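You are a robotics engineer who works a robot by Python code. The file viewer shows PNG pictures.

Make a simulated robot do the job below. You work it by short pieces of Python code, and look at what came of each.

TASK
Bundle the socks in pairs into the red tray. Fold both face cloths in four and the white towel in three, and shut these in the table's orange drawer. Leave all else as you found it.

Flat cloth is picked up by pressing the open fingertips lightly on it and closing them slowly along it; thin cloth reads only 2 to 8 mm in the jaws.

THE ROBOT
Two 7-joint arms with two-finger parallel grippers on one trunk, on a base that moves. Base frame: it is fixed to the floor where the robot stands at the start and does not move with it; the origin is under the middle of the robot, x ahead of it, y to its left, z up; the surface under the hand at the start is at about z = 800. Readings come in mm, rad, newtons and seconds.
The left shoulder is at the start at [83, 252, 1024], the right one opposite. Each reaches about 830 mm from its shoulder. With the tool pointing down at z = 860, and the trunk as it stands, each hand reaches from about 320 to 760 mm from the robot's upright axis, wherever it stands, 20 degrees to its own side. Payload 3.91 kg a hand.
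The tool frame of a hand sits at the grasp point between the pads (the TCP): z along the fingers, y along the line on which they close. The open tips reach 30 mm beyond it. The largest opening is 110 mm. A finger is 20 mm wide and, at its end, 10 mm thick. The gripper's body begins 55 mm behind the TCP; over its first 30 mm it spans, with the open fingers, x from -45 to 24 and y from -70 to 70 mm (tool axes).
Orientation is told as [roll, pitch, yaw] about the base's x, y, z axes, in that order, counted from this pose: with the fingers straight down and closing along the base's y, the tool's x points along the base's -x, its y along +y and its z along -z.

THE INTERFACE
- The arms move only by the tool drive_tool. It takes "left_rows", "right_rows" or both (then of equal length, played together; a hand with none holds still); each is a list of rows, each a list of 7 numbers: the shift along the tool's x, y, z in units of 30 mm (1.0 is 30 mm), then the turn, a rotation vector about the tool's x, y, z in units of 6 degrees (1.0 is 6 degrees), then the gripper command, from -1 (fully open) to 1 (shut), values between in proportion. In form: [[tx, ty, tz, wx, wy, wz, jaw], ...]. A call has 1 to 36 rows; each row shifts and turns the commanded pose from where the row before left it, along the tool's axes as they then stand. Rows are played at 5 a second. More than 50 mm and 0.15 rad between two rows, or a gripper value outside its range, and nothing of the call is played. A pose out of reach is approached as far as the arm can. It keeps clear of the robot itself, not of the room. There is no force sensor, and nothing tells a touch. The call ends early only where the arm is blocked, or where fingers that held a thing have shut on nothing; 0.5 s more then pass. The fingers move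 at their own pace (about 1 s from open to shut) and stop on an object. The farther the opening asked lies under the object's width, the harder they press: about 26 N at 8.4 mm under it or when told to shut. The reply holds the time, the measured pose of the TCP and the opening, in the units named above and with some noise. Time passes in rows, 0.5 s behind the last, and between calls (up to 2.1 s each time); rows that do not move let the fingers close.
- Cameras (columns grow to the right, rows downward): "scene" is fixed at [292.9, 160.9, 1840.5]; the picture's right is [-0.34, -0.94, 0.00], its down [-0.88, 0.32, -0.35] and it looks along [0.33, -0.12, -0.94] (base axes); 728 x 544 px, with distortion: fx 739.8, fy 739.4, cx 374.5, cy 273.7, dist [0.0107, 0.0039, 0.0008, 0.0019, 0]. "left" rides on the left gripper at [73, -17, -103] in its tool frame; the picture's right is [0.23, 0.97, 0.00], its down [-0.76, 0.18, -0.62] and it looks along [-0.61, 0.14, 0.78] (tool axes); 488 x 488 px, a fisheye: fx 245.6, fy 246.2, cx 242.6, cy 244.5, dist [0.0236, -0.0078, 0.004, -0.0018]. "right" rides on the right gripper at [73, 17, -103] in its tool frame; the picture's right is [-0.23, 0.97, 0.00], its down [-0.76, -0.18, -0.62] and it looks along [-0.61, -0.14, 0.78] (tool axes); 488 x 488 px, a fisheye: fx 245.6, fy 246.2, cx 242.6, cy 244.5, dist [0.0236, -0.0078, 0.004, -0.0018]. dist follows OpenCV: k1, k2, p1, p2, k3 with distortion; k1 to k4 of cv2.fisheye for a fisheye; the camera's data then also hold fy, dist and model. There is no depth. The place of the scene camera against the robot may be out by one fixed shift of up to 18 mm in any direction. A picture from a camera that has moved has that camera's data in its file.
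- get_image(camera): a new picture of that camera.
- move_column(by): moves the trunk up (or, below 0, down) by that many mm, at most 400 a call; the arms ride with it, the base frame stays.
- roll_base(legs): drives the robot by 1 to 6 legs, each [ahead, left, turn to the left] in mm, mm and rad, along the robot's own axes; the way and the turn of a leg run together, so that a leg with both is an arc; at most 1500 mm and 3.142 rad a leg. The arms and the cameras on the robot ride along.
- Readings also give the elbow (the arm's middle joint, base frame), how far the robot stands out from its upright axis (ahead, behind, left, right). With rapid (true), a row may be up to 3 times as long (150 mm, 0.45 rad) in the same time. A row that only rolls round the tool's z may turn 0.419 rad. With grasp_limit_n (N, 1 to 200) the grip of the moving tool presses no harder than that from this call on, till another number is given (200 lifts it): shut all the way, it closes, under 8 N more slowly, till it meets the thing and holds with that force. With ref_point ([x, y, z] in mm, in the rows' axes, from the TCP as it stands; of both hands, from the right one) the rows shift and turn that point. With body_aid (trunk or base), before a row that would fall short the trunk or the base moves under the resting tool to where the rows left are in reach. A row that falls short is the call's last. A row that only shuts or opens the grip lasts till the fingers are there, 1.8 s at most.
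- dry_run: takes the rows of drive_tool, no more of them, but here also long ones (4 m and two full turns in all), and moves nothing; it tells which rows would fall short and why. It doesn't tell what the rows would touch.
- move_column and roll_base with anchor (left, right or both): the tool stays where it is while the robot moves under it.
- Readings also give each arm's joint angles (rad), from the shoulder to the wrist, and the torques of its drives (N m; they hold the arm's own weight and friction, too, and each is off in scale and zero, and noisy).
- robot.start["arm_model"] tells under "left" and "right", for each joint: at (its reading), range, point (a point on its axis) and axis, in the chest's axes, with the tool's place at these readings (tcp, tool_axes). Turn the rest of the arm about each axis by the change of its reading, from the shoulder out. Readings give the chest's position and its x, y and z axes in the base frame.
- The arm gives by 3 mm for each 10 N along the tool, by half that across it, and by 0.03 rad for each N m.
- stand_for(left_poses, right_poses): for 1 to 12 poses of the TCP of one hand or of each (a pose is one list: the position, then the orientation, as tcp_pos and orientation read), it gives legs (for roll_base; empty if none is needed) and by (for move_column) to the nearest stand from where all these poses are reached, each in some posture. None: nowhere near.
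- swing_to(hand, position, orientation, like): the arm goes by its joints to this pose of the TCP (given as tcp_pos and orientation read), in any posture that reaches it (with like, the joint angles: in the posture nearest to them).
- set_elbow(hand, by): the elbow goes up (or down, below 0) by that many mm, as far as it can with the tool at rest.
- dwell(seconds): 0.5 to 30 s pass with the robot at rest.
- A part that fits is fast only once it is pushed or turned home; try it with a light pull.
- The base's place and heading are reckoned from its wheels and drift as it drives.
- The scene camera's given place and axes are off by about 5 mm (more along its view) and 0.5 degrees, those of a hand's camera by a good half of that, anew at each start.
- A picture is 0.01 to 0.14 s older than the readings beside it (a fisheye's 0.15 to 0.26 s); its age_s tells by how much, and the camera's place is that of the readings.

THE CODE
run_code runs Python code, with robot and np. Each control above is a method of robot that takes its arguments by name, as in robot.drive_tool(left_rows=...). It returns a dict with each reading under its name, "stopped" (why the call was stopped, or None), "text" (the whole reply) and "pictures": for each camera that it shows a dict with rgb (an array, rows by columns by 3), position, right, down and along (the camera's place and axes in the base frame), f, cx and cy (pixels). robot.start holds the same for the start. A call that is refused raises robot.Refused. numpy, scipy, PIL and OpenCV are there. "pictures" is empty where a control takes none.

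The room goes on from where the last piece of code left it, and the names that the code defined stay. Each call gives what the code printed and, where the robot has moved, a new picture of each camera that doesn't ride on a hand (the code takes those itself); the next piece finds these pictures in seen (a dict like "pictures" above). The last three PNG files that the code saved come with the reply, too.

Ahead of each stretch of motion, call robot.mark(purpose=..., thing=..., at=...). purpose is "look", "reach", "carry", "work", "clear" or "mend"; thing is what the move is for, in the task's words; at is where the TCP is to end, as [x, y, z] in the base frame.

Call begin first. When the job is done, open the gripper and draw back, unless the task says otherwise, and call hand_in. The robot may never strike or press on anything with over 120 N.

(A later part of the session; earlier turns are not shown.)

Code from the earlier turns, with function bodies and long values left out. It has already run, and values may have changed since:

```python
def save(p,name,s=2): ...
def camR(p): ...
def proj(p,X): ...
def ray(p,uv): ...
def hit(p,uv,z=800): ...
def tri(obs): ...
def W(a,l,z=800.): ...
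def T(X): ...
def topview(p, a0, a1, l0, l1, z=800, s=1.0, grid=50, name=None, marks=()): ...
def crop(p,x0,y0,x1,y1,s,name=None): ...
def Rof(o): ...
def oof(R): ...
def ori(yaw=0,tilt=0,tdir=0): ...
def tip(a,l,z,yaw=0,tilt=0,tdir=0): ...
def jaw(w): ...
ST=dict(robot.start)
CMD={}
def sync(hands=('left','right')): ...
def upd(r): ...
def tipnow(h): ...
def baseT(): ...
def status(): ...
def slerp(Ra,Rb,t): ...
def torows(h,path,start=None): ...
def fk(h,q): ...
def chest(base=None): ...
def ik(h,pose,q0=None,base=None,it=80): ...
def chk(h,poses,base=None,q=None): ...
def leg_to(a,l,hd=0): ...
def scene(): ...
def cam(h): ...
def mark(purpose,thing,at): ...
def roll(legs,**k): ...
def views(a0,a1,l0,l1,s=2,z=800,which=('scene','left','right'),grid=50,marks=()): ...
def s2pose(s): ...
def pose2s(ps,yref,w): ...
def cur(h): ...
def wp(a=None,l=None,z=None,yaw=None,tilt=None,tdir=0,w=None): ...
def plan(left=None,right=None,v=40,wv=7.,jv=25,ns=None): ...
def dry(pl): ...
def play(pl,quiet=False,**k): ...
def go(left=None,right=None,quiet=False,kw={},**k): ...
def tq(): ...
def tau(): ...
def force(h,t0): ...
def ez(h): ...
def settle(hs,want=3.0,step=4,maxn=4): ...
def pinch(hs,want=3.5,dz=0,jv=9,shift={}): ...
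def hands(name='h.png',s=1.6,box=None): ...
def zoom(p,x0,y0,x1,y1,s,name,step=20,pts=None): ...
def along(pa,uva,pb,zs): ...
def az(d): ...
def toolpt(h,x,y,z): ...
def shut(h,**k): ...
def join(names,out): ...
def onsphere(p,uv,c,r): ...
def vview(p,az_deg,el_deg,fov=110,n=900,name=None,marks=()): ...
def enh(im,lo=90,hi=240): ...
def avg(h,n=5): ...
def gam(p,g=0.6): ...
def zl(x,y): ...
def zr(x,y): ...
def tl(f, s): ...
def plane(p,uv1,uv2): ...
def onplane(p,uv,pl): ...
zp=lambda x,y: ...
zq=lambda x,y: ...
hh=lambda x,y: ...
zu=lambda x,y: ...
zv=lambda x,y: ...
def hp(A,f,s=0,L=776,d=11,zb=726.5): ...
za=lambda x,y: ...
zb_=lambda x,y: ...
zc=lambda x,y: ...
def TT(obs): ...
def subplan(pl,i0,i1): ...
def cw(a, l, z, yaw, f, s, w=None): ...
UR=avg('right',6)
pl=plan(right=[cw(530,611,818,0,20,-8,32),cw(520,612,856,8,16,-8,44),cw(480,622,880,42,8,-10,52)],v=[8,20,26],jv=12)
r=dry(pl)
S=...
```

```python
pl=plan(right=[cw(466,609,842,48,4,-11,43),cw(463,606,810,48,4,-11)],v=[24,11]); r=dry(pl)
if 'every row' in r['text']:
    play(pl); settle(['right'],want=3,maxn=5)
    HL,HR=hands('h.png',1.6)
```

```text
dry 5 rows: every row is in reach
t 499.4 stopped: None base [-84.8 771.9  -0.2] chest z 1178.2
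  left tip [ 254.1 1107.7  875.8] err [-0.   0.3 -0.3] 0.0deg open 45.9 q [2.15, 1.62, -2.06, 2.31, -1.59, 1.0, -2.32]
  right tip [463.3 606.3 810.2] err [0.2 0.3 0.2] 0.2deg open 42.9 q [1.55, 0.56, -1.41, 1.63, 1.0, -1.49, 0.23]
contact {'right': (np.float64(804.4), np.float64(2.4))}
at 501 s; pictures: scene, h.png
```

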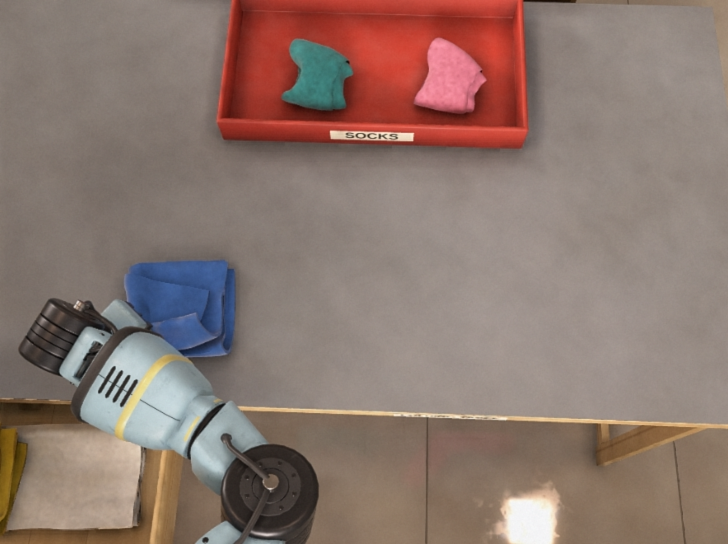

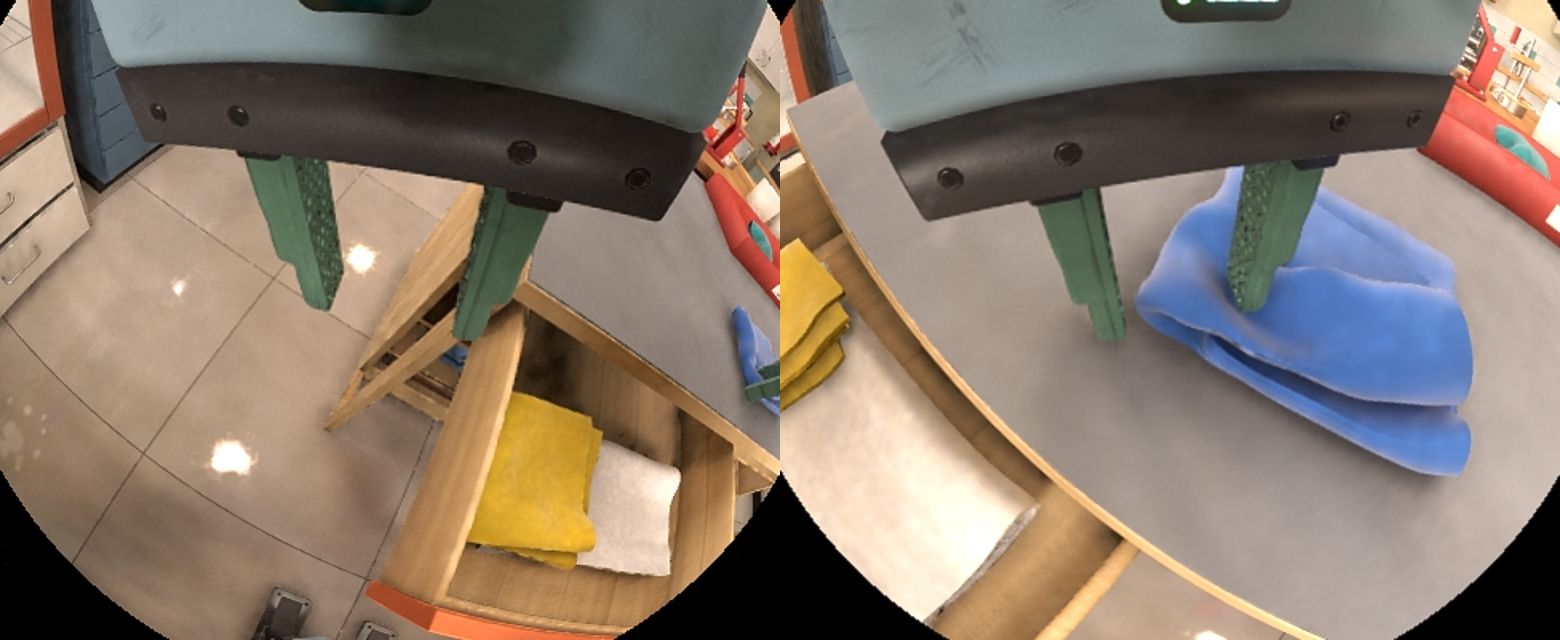

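```python
pinch(['right'],want=3,dz=1.5)
a=crop(cam('right'),0,0,488,400,1.6).rotate(180); a.save('a.png')
if ST['right_opening']>8:
    go(right=[cw(466,603,835,48,4,-6),cw(495,570,930,42,4,2),cw(535,490,1020,25,6,10),cw(545,420,1040,15,8,16)],v=[12,28,32,26])
HL,HR=hands('h.png',1.6); S=scene(); zoom(gam(S,.7),150,160,390,380,4,'z.png',20)
```

```text
t 503.3 stopped: None base [-84.8 771.9  -0.2] chest z 1178.2
  left tip [ 253.7 1107.7  875.8] err [-0.3  0.3 -0.3] 0.0deg open 45.9 q [2.15, 1.62, -2.06, 2.31, -1.59, 1.0, -2.32]
  right tip [465.8 604.9 806. ] err [ 2.2 -1.   6. ] 1.2deg open 10.8 q [1.55, 0.56, -1.42, 1.62, 0.98, -1.48, 0.23]
t 506.6 stopped: None base [-84.8 771.9  -0.2] chest z 1177.9
  left tip [ 254.1 1107.7  875.9] err [ 0.1  0.4 -0.2] 0.0deg open 45.9 q [2.15, 1.62, -2.06, 2.32, -1.59, 1.01, -2.32]
  right tip [ 545.3  420.2 1040.9] err [0.2 0.3 1. ] 0.2deg open 9.2 q [1.88, 0.72, -1.04, 1.0, 1.53, -1.77, 0.02]
at 508 s; pictures: scene, a.png, h.png, z.png
```

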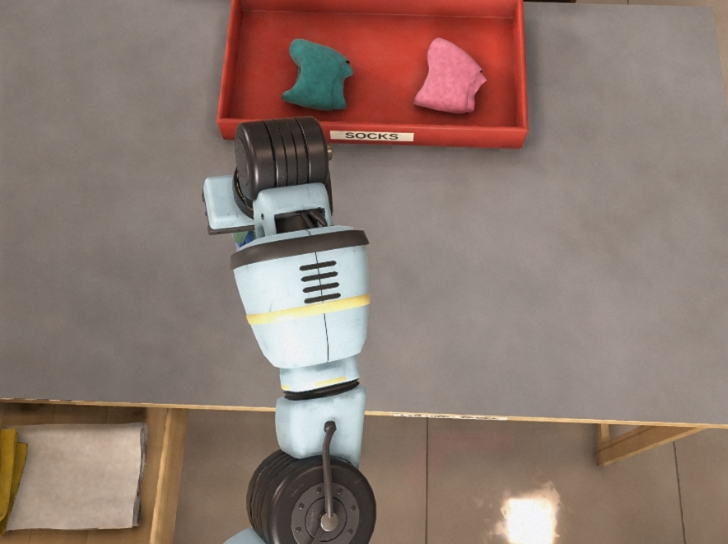

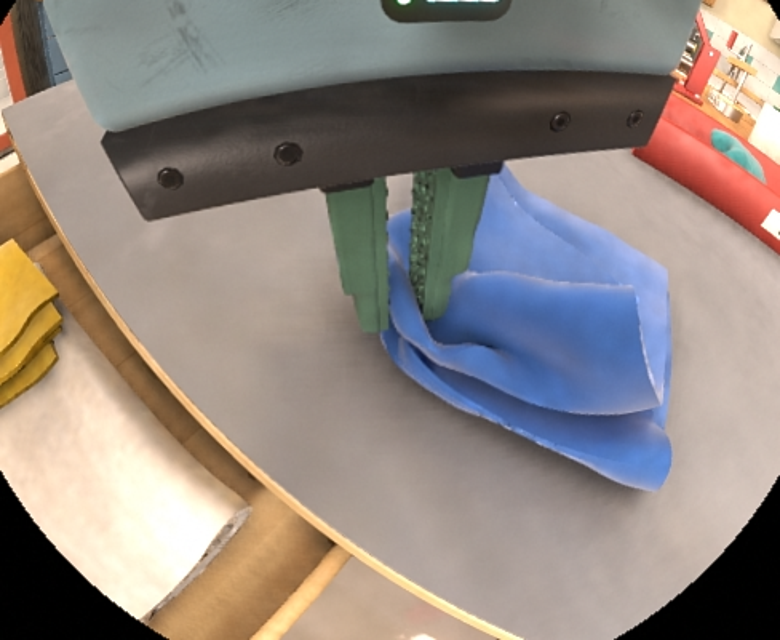

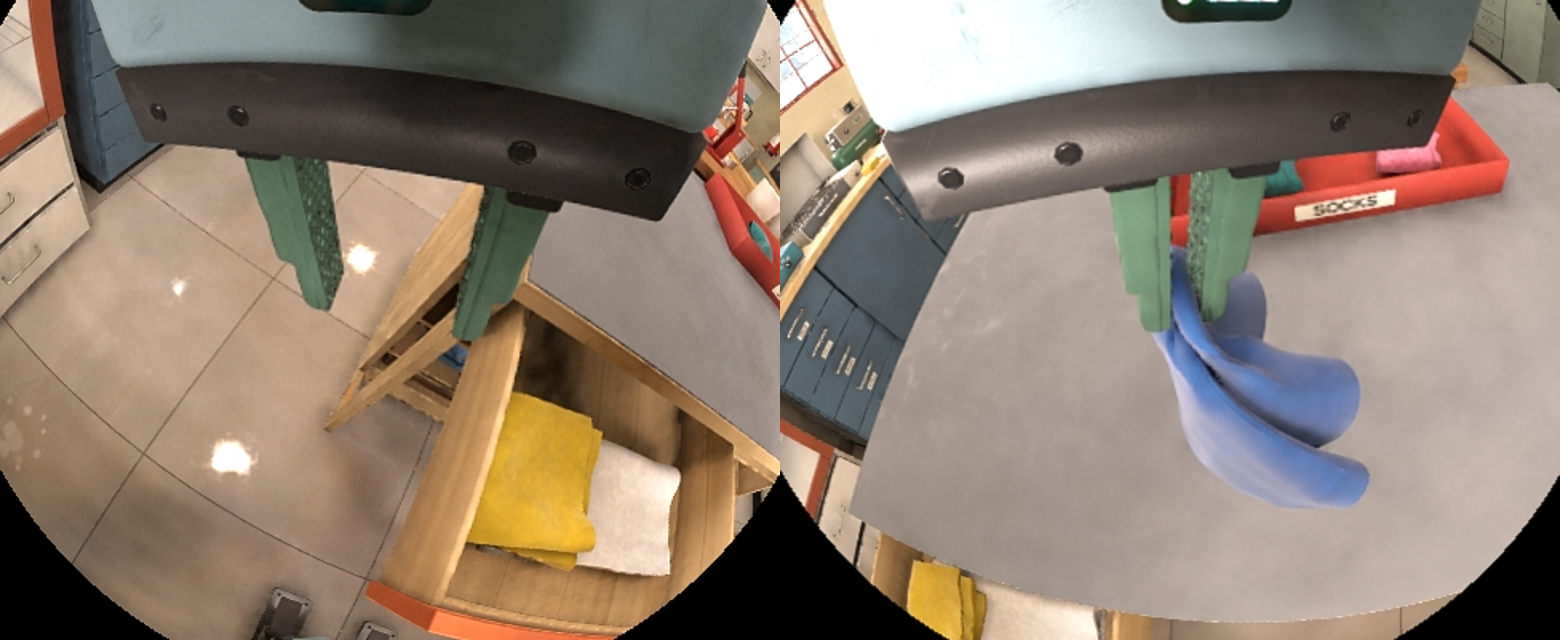

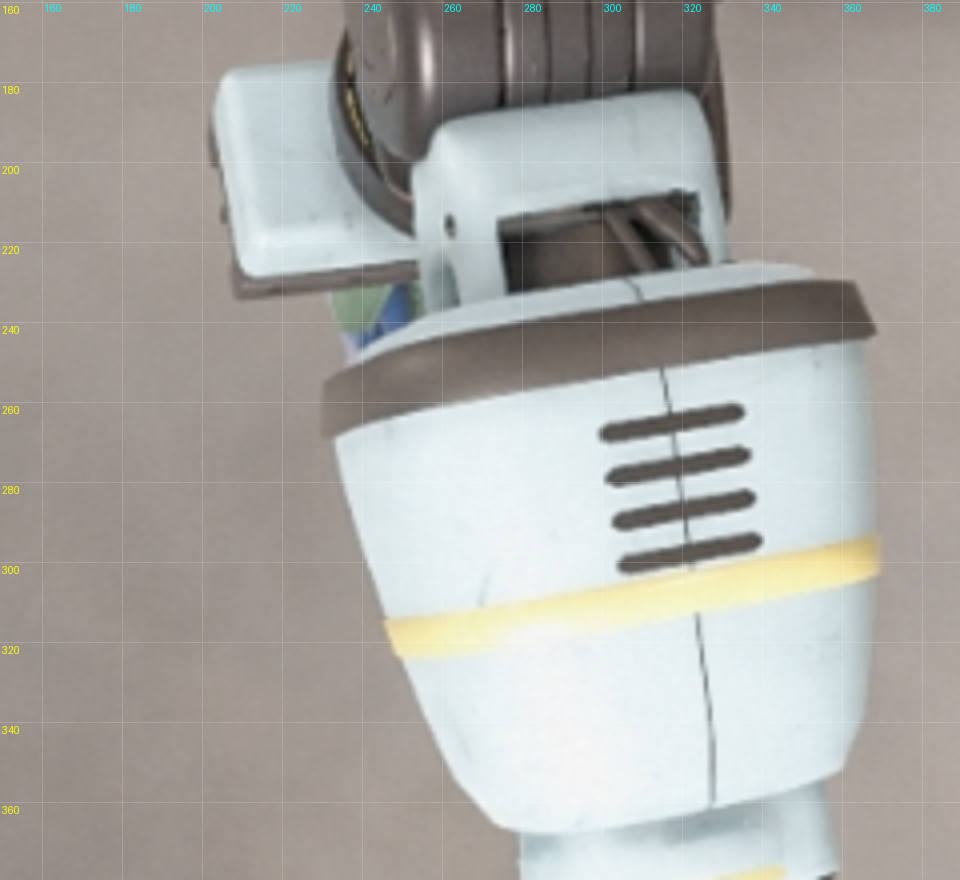

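```python
pl=plan(right=[cw(548,448,1002,10,12,30),cw(535,520,938,10,10,32),cw(521,595,878,10,8,22),cw(509,660,832,10,6,6),cw(503,695,811,10,5,-8)],v=[18,24,24,22,13]); r=dry(pl)
if 'every row' in r['text']:
    play(pl)
    HL,HR=hands('h.png',1.6); S=scene()
    topview(HR,380,680,440,740,z=808,s=2.5,name='a.png'); topview(S,380,680,440,740,z=810,s=2.5,name='b.png'); join(['a.png','b.png'],'t.png')
```

```text
dry 19 rows: every row is in reach
t 513.3 stopped: None base [-84.8 771.9  -0.2] chest z 1178.1
  left tip [ 253.9 1107.4  875.9] err [-0.1  0.1 -0.2] 0.0deg open 45.9 q [2.15, 1.62, -2.06, 2.31, -1.59, 1.0, -2.32]
  right tip [503.6 694.9 811.9] err [ 0.6 -0.1  0.9] 0.1deg open 8.6 q [1.64, 0.2, -1.45, 1.18, 1.08, -1.53, 0.81]
at 513 s; pictures: scene, h.png, t.png
```

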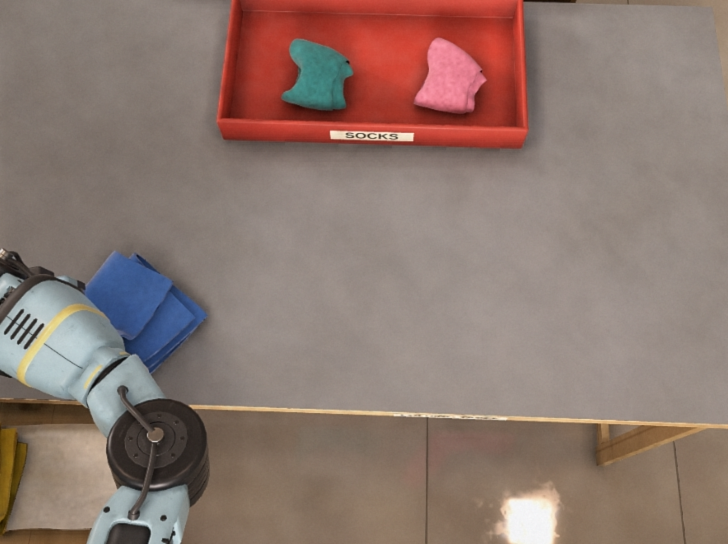

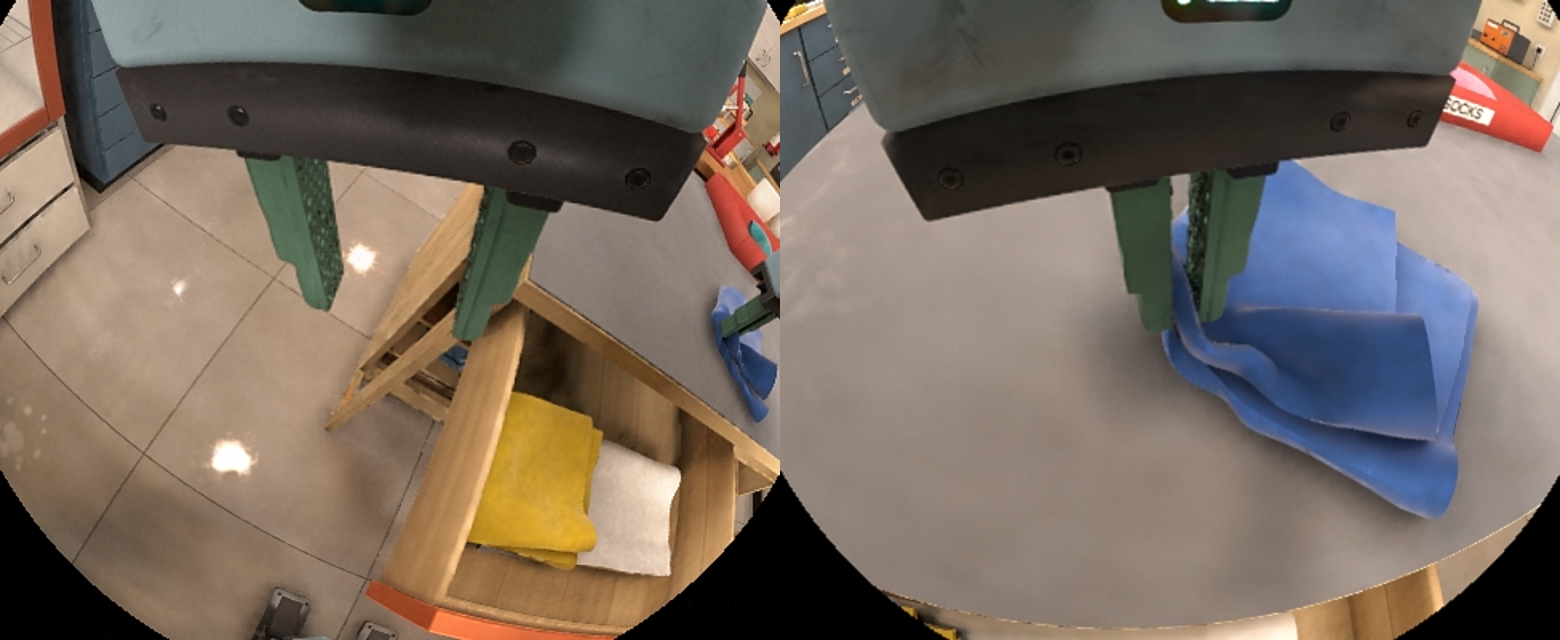

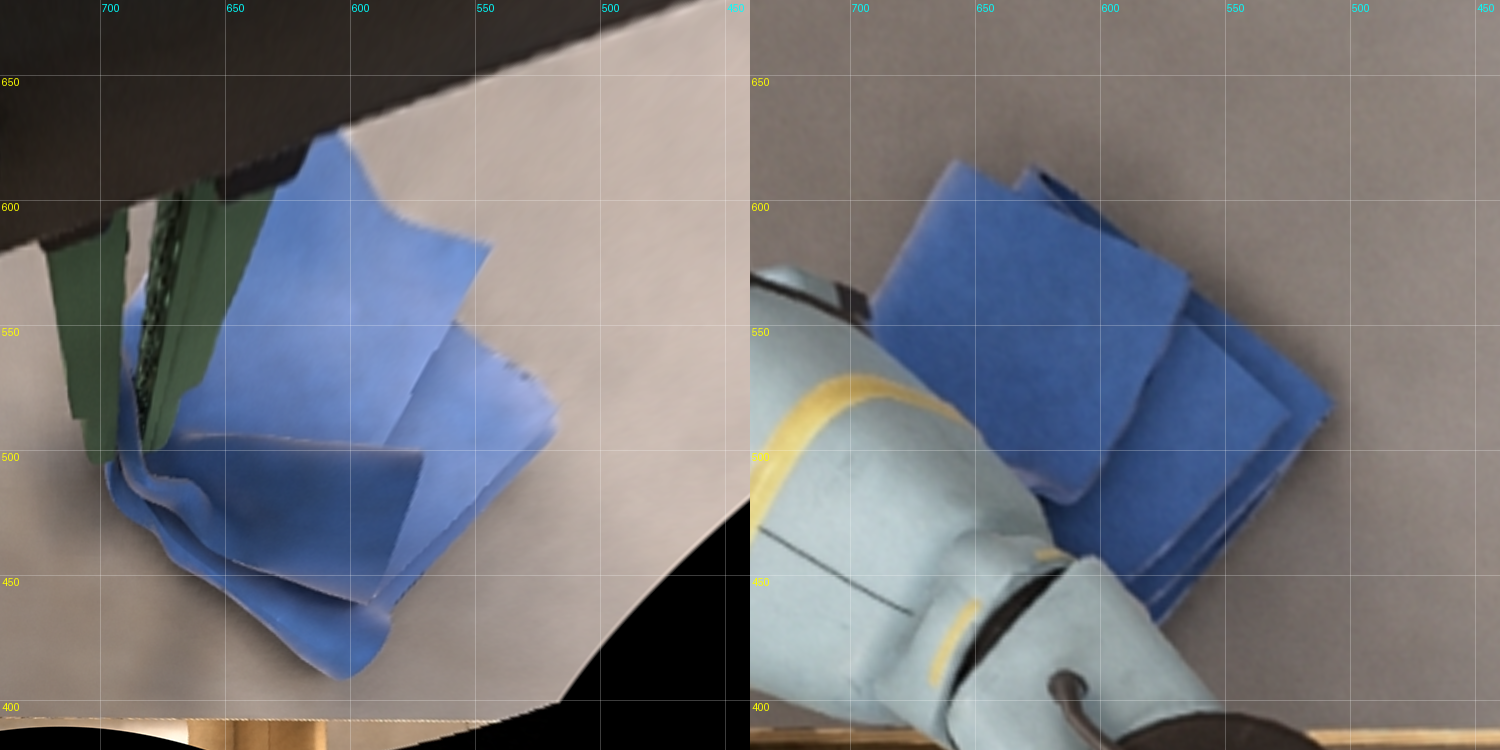

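```python
def savg(n=6):
    Ss=[scene() for _ in range(n)]; S=dict(Ss[0]); S['rgb']=np.mean([s['rgb'].astype(float) for s in Ss],0).astype(np.uint8); return S
S=savg(); UR=avg('right',8); UL=avg('left',8)
def tz(p,a,l,z): return proj(p,W(a,l,z)[None])[0]
print('top corner',TT([(UR,tz(UR,583,543.5,808)),(S,tz(S,570,564,810))]))
print('2nd corner',TT([(UR,tz(UR,507,517,808)),(S,tz(S,514,524,810))]))
print('ridge end',TT([(UR,tz(UR,499,571,808)),(S,tz(S,481,609,810))]))
zoom(gam(S,.6),70,235,230,385,6,'a.png',10); crop(gam(UR,.8),20,60,270,330,3.4).rotate(180).save('b.png'); join(['a.png','b.png'],'z.png')
```

```text
top corner (array([566.1, 560.7, 820.6]), [0.1, 0.1])
2nd corner (array([509. , 522.1, 812.1]), [4.3, 4.3])
ridge end (array([477.5, 601.6, 834.4]), [3.1, 3.1])
at 513 s; pictures: z.png
```

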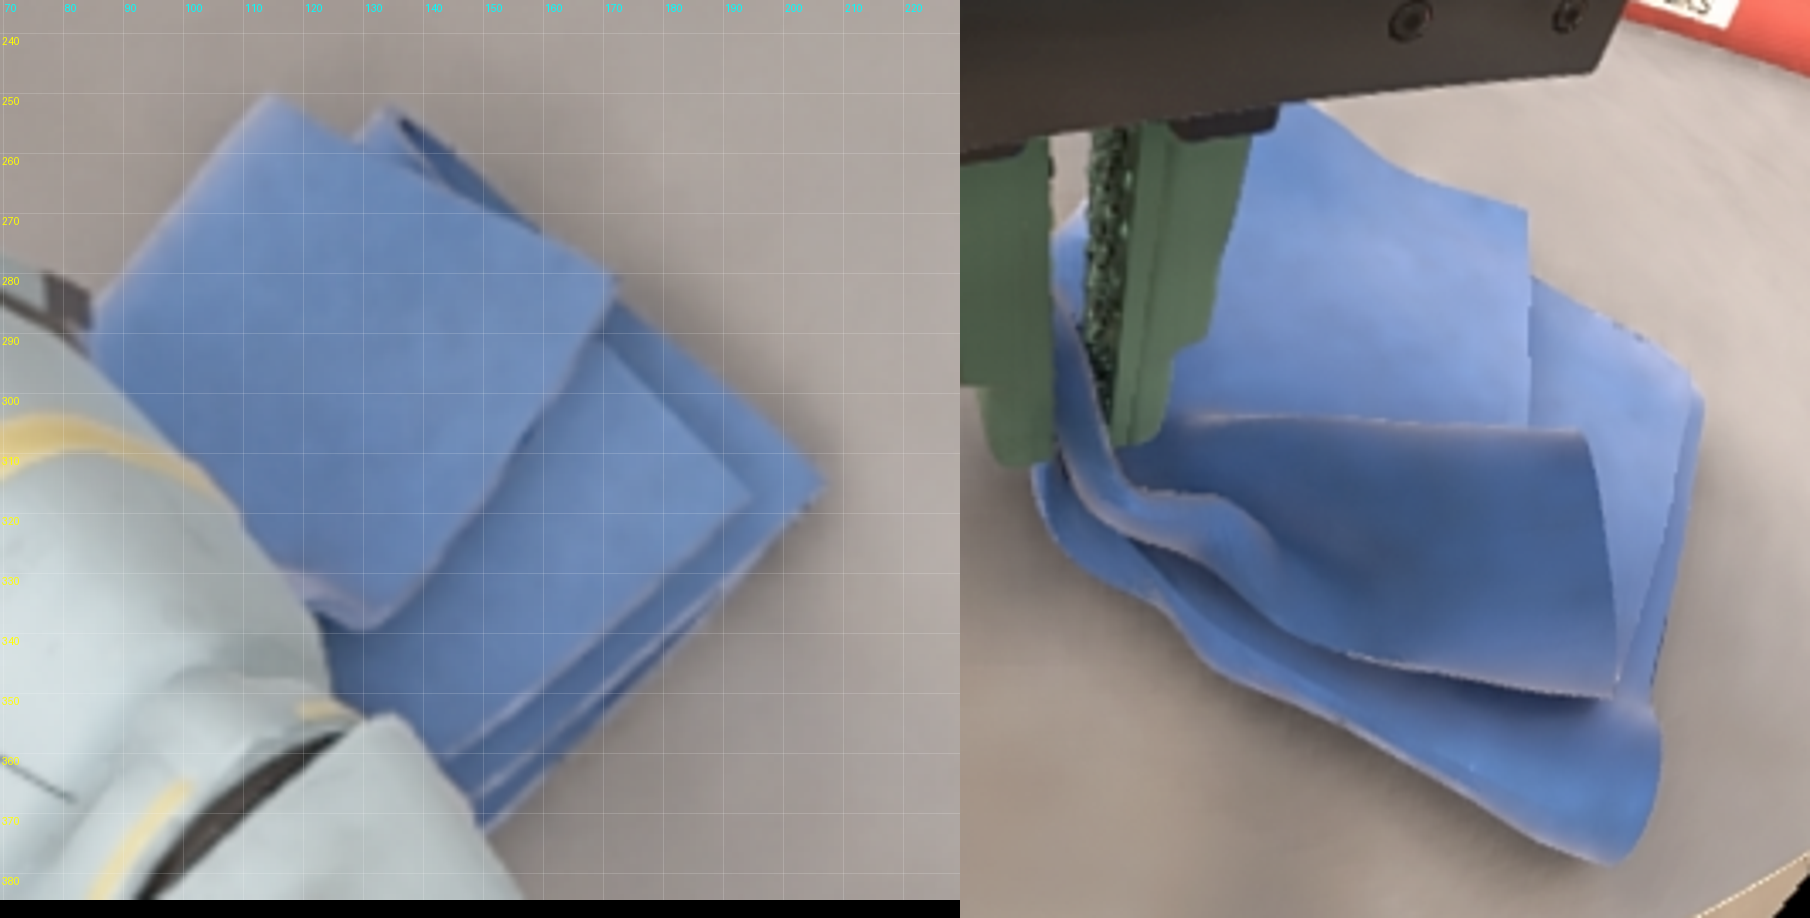

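```python
mark('mend','blue face cloth: its raised crease',W(486,621,820))
pl=plan(right=[cw(503,696,817,10,5,-8,28),cw(503,690,858,18,4,-5,34),cw(490,640,895,62,2,0,38)],v=[8,20,24],jv=12); r=dry(pl)
if 'every row' in r['text']:
    play(pl)
    HL,HR=hands('h.png',1.6); S=savg(); UR2=avg('right',6)
    topview(UR2,380,680,460,760,z=820,s=2.5,name='a.png'); topview(S,380,680,460,760,z=820,s=2.5,name='b.png'); join(['a.png','b.png'],'t.png')
    crop(gam(UR2,.8),100,0,380,260,4).rotate(180).save('z.png')
```

```text
dry 11 rows: every row is in reach
t 515.8 stopped: None base [-84.8 771.9  -0.2] chest z 1177.9
  left tip [ 254.  1107.4  875.9] err [-0.   0.1 -0.2] 0.0deg open 45.9 q [2.15, 1.62, -2.06, 2.32, -1.59, 1.01, -2.32]
  right tip [490.3 640.1 896.2] err [0.2 0.1 1.2] 0.3deg open 36.5 q [1.74, 0.44, -1.36, 1.4, 1.35, -1.6, -0.16]
at 516 s; pictures: scene, h.png, t.png, z.png
```

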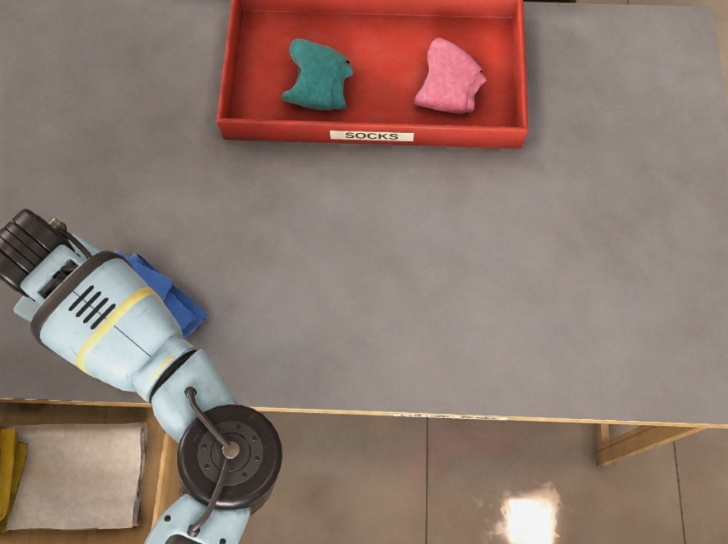

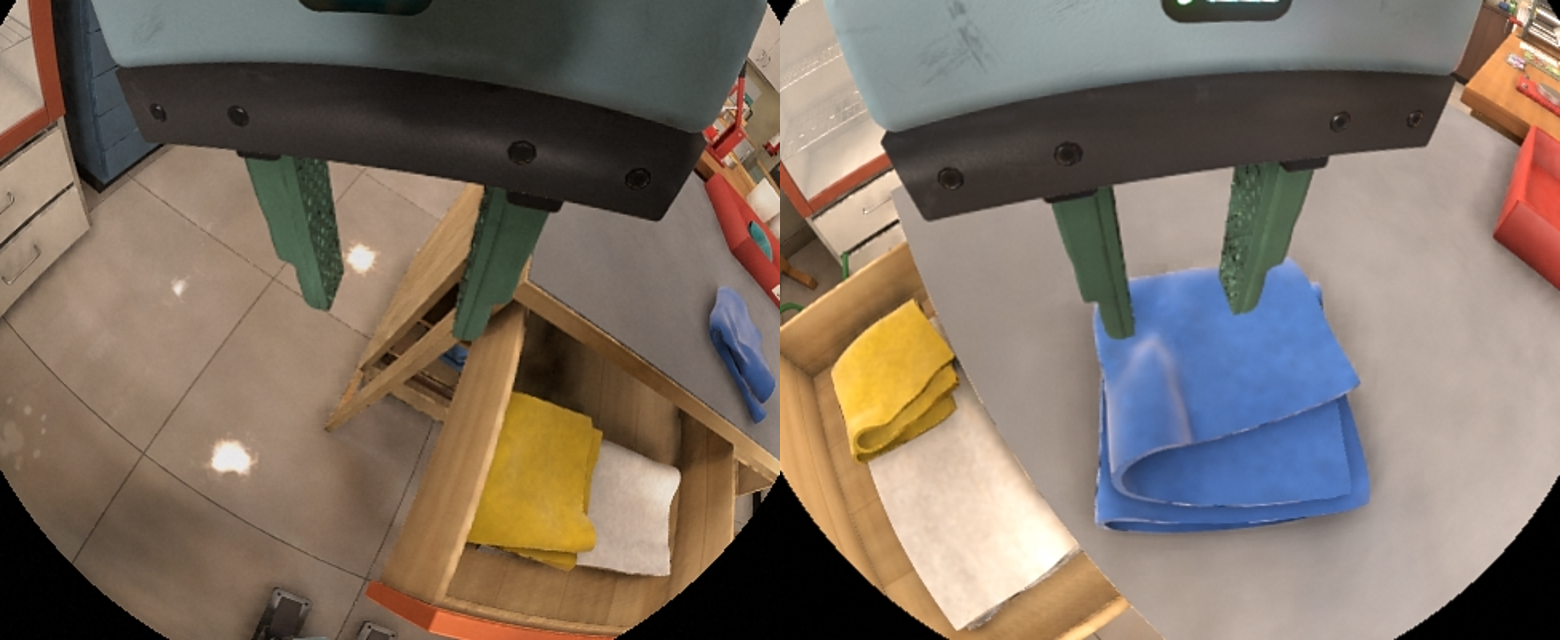

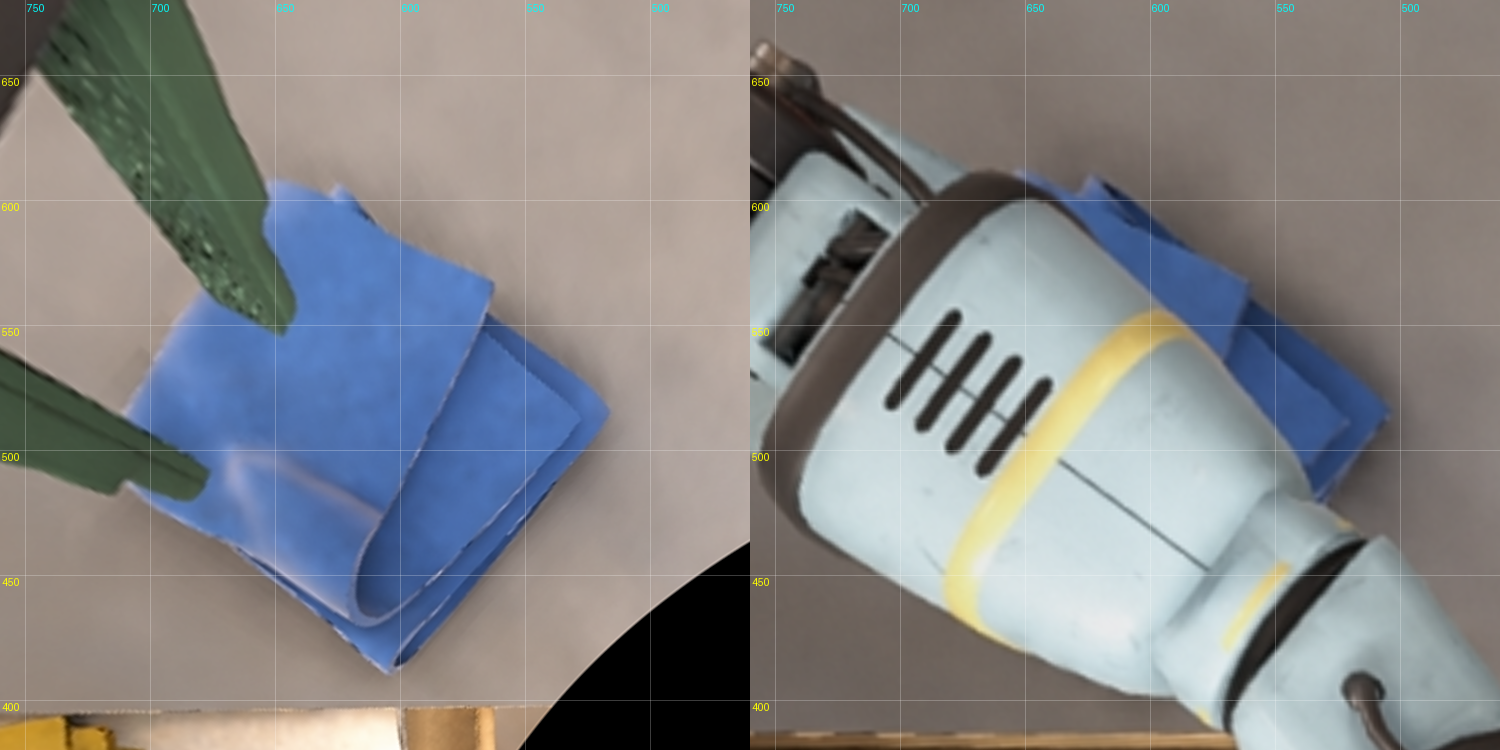

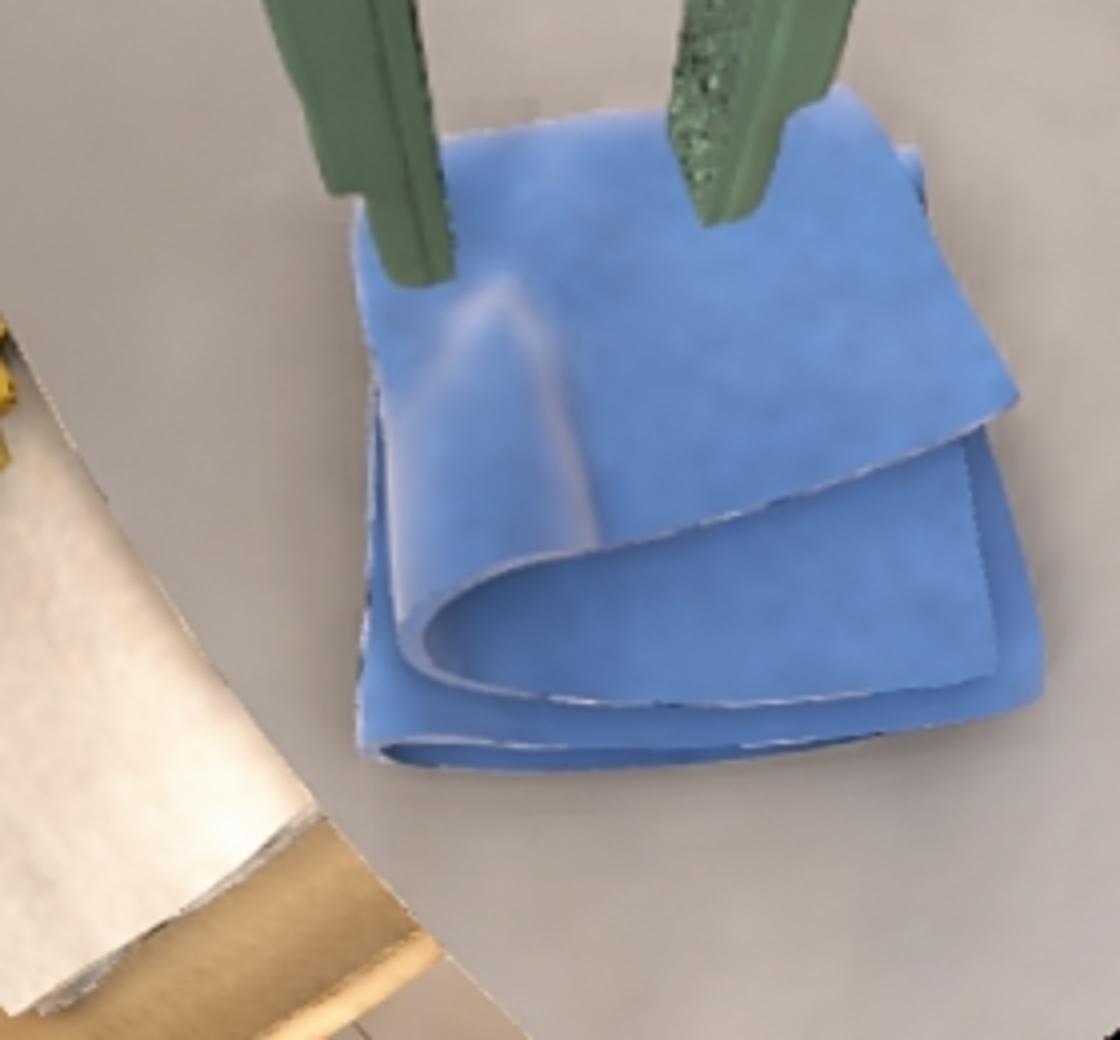

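```python
print('top corner',TT([(UR2,tz(UR2,566,562,820)),(S,tz(S,566,560,820))]))
print('2nd corner',TT([(UR2,tz(UR2,512,528,820)),(S,tz(S,510,521,820))]))
print('3rd corner',TT([(UR2,tz(UR2,515,516.5,820)),(S,tz(S,515,504,820))]))
def lowf(a,l,z,phi,t,o,w=None):
    """pose from the lower finger's inner tip edge; tool points to azimuth phi"""
    c,s=np.cos(np.radians(t)),np.sin(np.radians(t))
    return wp(a+o/2*c*np.cos(np.radians(phi)),l+o/2*c*np.sin(np.radians(phi)),z+o/2*s,phi-90,t,phi,o if w is None else w)
mark('mend','blue face cloth: corner of the top layer',W(566,578,816))
pl=plan(right=[lowf(540,545,865,95,34,26),lowf(557,544,818,75,47,24)],v=[30,16]); r=dry(pl)
if 'every row' in r['text']:
    play(pl)
    HL,HR=hands('h.png',1.6); S=savg(); UR3=avg('right',8)
    zoom(gam(UR3,.8),160,100,340,300,5,'z.png',20)
    print('pred corner',tz(UR3,566,562,820))
```

```text
top corner (array([567.8, 561.4, 816.3]), [0.5, 0.5])
2nd corner (array([515.4, 524.7, 806.9]), [1.3, 1.3])
3rd corner (array([522.7, 509.7, 797.6]), [0.8, 0.8])
dry 13 rows: every row is in reach
t 518.9 stopped: None base [-84.8 771.9  -0.2] chest z 1179.1
  left tip [ 254.  1107.6  876.1] err [-0.1  0.3  0. ] 0.1deg open 45.9 q [2.14, 1.62, -2.07, 2.31, -1.59, 1.0, -2.32]
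  right tip [559.9 551.8 827.7] err [ 0.8 -0.1  1. ] 0.1deg open 23.5 q [1.37, 0.61, -0.96, 0.97, 1.83, -1.14, 0.28]
pred corner [248.4 200.2]
at 519 s; pictures: scene, h.png, z.png
```

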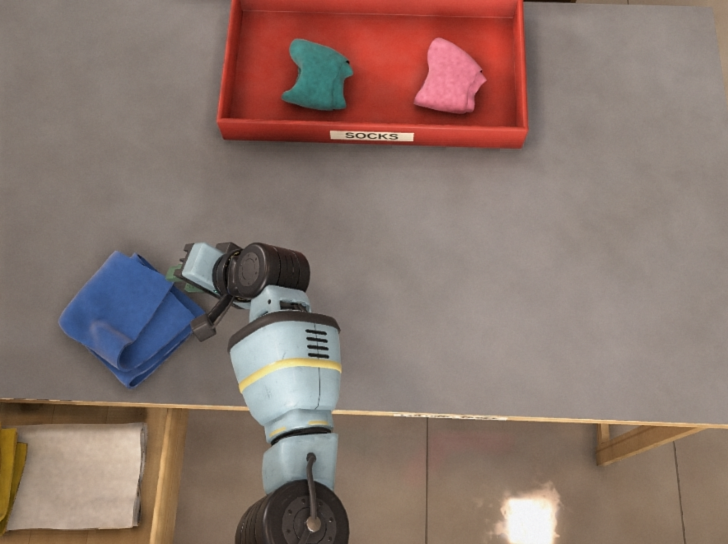

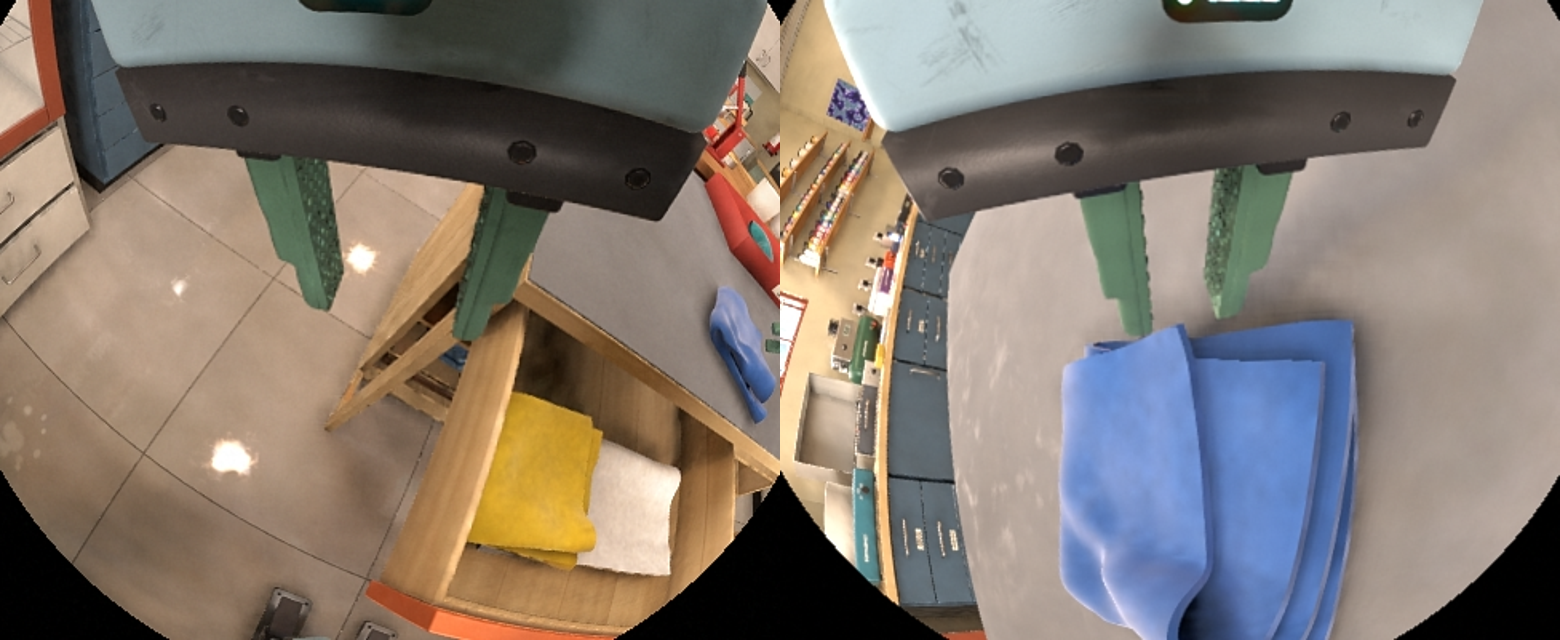

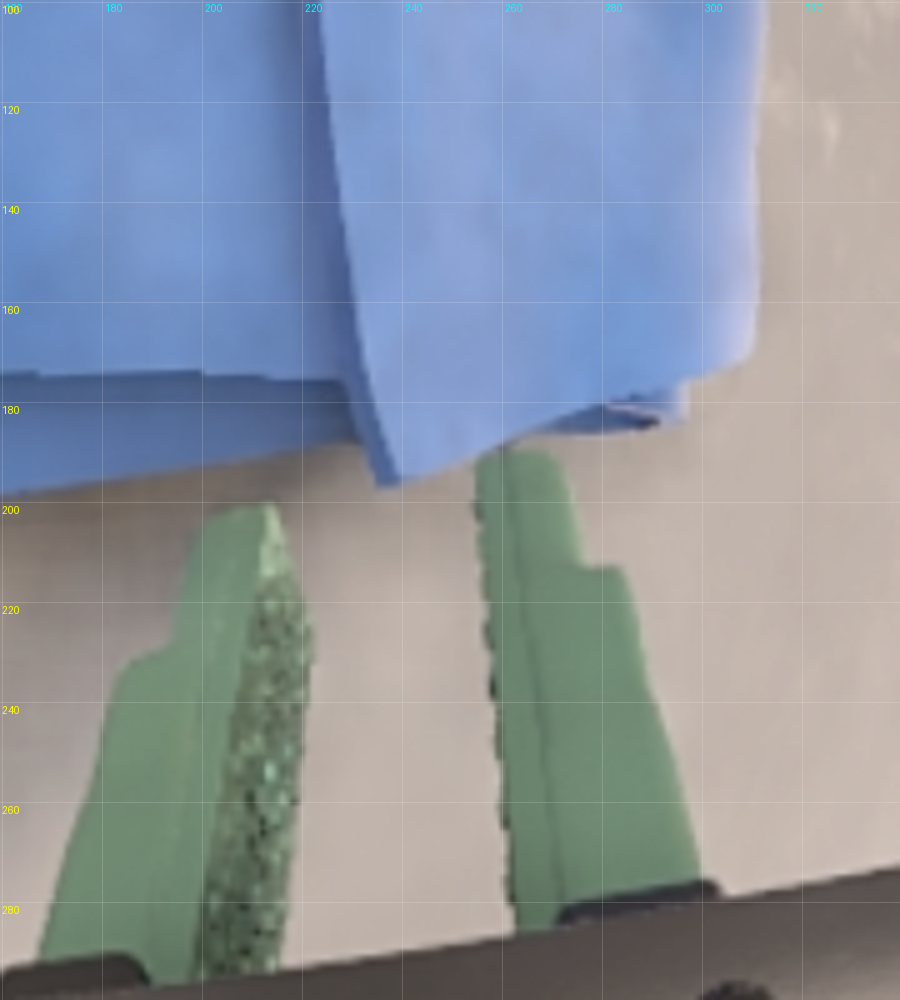

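```python
z3=lambda x,y:(160+x/5-.5,100+y/5-.5); h3=lambda x,y:(488-(x-780)/1.6-.5,400-y/1.6-.5)
z2=lambda x,y:(380-x/4-.5,260-y/4-.5)
print('top corner upper',TT([(UR3,z3(398,481)),(UR2,z2(1018,398))]), TT([(UR3,z3(398,481)),(UR,tz(UR,583,543.5,808))]), TT([(UR3,z3(398,481)),(S,tz(S,566,560,820))]))
print('2nd corner',TT([(UR3,h3(1322,362)),(UR2,z2(994,672))]))
print('3rd corner',TT([(UR3,h3(1352,321)),(UR2,z2(1042,690))]))
p,R=CMD['right']
pts=np.array([p+R@[x,y,30] for y in (-11.7,11.7) for x in (10,-10)])
print(np.round(T(pts),1).tolist(), np.round(proj(UR3,pts),1).tolist())
```

```text
top corner upper (array([568.4, 563.1, 811.3]), [3.1, 3.1]) (array([563.1, 560.5, 818.4]), [3.5, 3.5]) (array([570.7, 565.7, 804.8]), [1.4, 1.4])
2nd corner (array([514.4, 524.8, 805.1]), [3.5, 3.5])
3rd corner (array([522.1, 509.6, 794.2]), [4.3, 4.3])
[[547.4, 546.8, 818.2], [566.7, 541.6, 818.2], [551.5, 562.2, 835.3], [570.8, 557.0, 835.3]] [[220.3, 195.5], [228.7, 222.3], [258.3, 187.6], [264.3, 215.4]]
at 519 s; pictures: none, as the robot has not moved
```

```python
def corr(p,mode):
    q=dict(p)
    if mode=='rot': q['cx']=p['cx']-5; q['cy']=p['cy']+2
    else: q['position']=(np.array(p['position'])+3.0*np.array(p['right'])-1.2*np.array(p['down'])).tolist()
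    return q
for m in ('rot','tr'):
    A3,A2=corr(UR3,m),corr(UR2,m)
    print(m,np.round(proj(A3,pts),1).tolist())
    print(' top corner',TT([(A3,z3(398,481)),(A2,z2(1018,398))]))
    print(' 2nd corner',TT([(A3,h3(1322,362)),(A2,z2(994,672))]))
    print(' 3rd corner',TT([(A3,h3(1352,321)),(A2,z2(1042,690))]))
    for z in (812,815,818): print('  ',z,T(hit(A3,z3(398,481),z)),T(hit(A2,z2(1018,398),z)))
    print('  3rd far edge',T(hit(A3,z3(355,442),802)),T(hit(A3,z3(0,497),802)),' 2nd far edge',T(hit(A3,z3(340,380),806)))
```

```text
rot [[215.3, 197.5], [223.7, 224.3], [253.3, 189.6], [259.3, 217.4]]
 top corner (array([564.5, 565.3, 814.3]), [0.2, 0.2])
 2nd corner (array([512.7, 527.2, 805.4]), [0.8, 0.8])
 3rd corner (array([520.4, 512.3, 794.2]), [1.4, 1.4])
   812 [[566.2 566.8 812. ]] [[566.2 565.1 812. ]]
   815 [[563.6 564.8 815. ]] [[564.3 565.3 815. ]]
   818 [[561.1 562.8 818. ]] [[562.5 565.5 818. ]]
  3rd far edge [[563.6 570.1 802. ]] [[529.3 523.8 802. ]]  2nd far edge [[551.4 570.3 806. ]]
tr [[215.3, 197.5], [224.1, 224.2], [253.3, 189.5], [259.6, 217.2]]
 top corner (array([564.8, 564.3, 815.1]), [1.2, 1.2])
 2nd corner (array([512.3, 526.8, 808.1]), [1.5, 1.5])
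 3rd corner (array([519.8, 511.9, 797.4]), [2.3, 2.3])
   812 [[565.9 566.1 812. ]] [[568.2 563.7 812. ]]
   815 [[563.4 564.2 815. ]] [[566.3 563.9 815. ]]
   818 [[560.9 562.3 818. ]] [[564.4 564.2 818. ]]
  3rd far edge [[563.3 569.3 802. ]] [[529.1 523.9 802. ]]  2nd far edge [[551.2 569.8 806. ]]
at 519 s; pictures: none, as the robot has not moved
```

```python
go(right=[lowf(561,545,806,75,47,24)],v=6,quiet=True); print(tipnow('right'),ez('right'))
for z in (803,800,797,794):
    if ez('right')>1.6: break
    go(right=[lowf(561,545,z,75,47,24)],v=6,quiet=True); print(z,tipnow('right'),ez('right'))
UR4=avg('right',8); zoom(gam(UR4,.8),160,100,340,300,5,'z.png',20)
print('inner edge z',tipnow('right')[2]-12*np.sin(np.radians(47)))
```

```text
[563.6 553.3 815.2] 0.4352362011297828
803 [562.9 553.7 811.6] -0.16476379887023995
800 [563.2 553.7 809.5] 0.7352362011297373
797 [563.1 553.3 809.1] 3.279104855864375
inner edge z 800.2791048558644
at 521 s; pictures: scene, z.png
```

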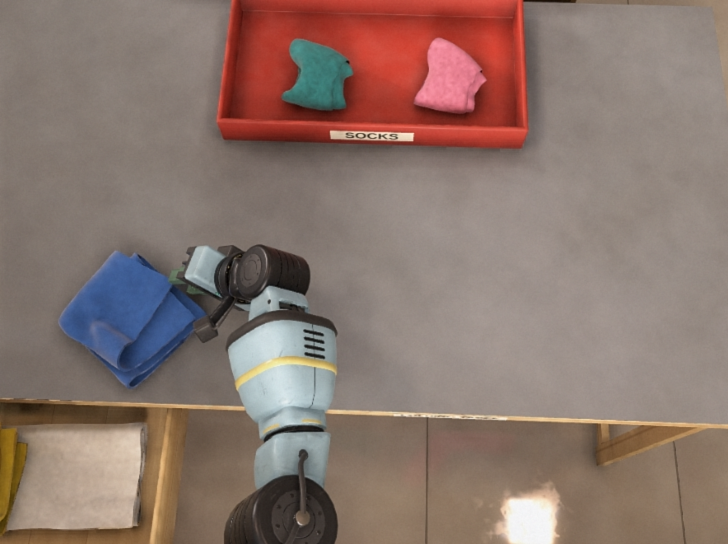

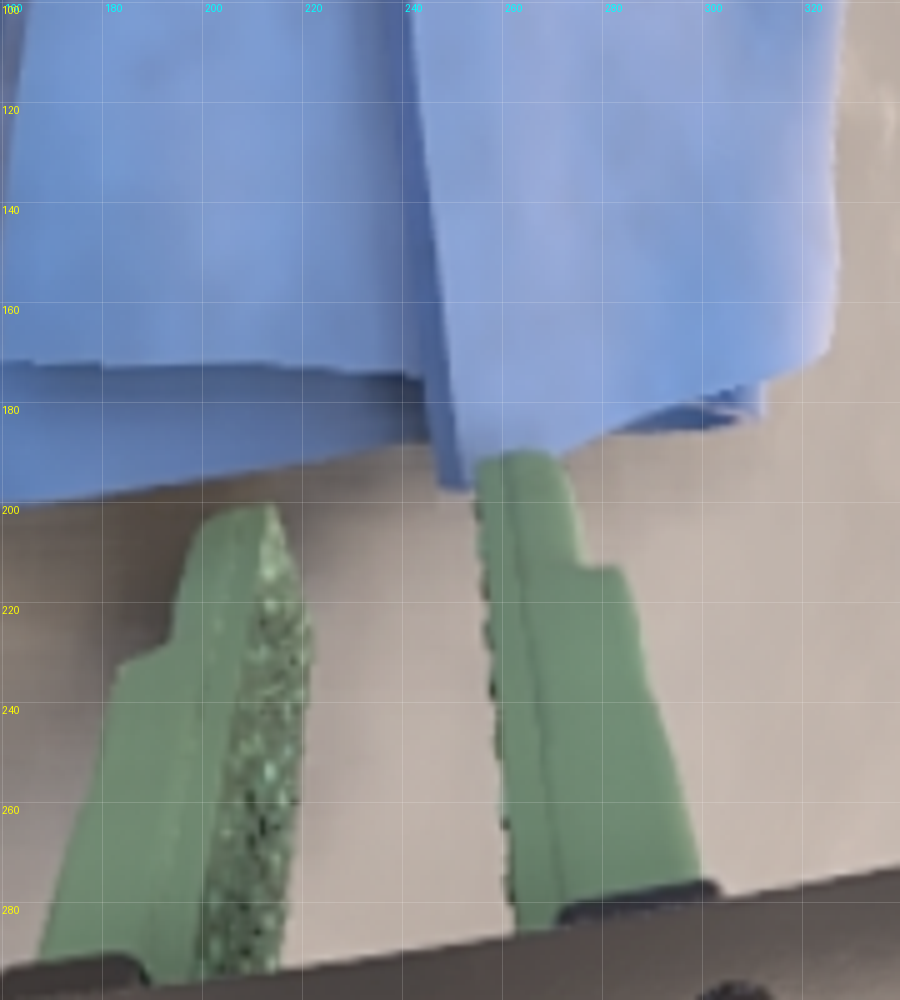

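```python
A4,A3,A2=corr(UR4,'rot'),corr(UR3,'rot'),corr(UR2,'rot')
print('underside corner',TT([(A3,z3(378,486)),(A4,z3(440,488))]))
for z in (808,811,814): print(z,T(hit(A4,z3(440,488),z)),T(hit(A3,z3(378,486),z)))
print(T(np.array(A4['position'])),T(np.array(A3['position'])))
go(right=[lowf(561.5,549,806,75,47,26),lowf(565,566,807,75,47,26),lowf(568.5,580,807.5,75,47,26)],v=6)
UR5=avg('right',8); zoom(gam(UR5,.8),160,100,340,300,5,'z.png',20)
```

```text
underside corner (array([599.4, 591.4, 769. ]), [0.7, 0.7])
808 [[563.2 563.7 808. ]] [[567.4 566.  808. ]]
811 [[560.5 561.5 811. ]] [[564.9 564.1 811. ]]
814 [[557.7 559.3 814. ]] [[562.4 562.2 814. ]]
[469.3 489.4 910.9] [465.9 488.1 929.5]
t 523.3 stopped: None base [-84.8 771.9  -0.2] chest z 1178.9
  left tip [ 254.1 1107.7  875.8] err [ 0.1  0.4 -0.3] 0.0deg open 45.9 q [2.14, 1.62, -2.07, 2.31, -1.59, 1.0, -2.32]
  right tip [571.2 589.4 817.3] err [0.4 0.8 0.2] 0.2deg open 25.9 q [1.38, 0.52, -0.97, 0.91, 1.78, -1.11, 0.29]
at 523 s; pictures: scene, z.png
```

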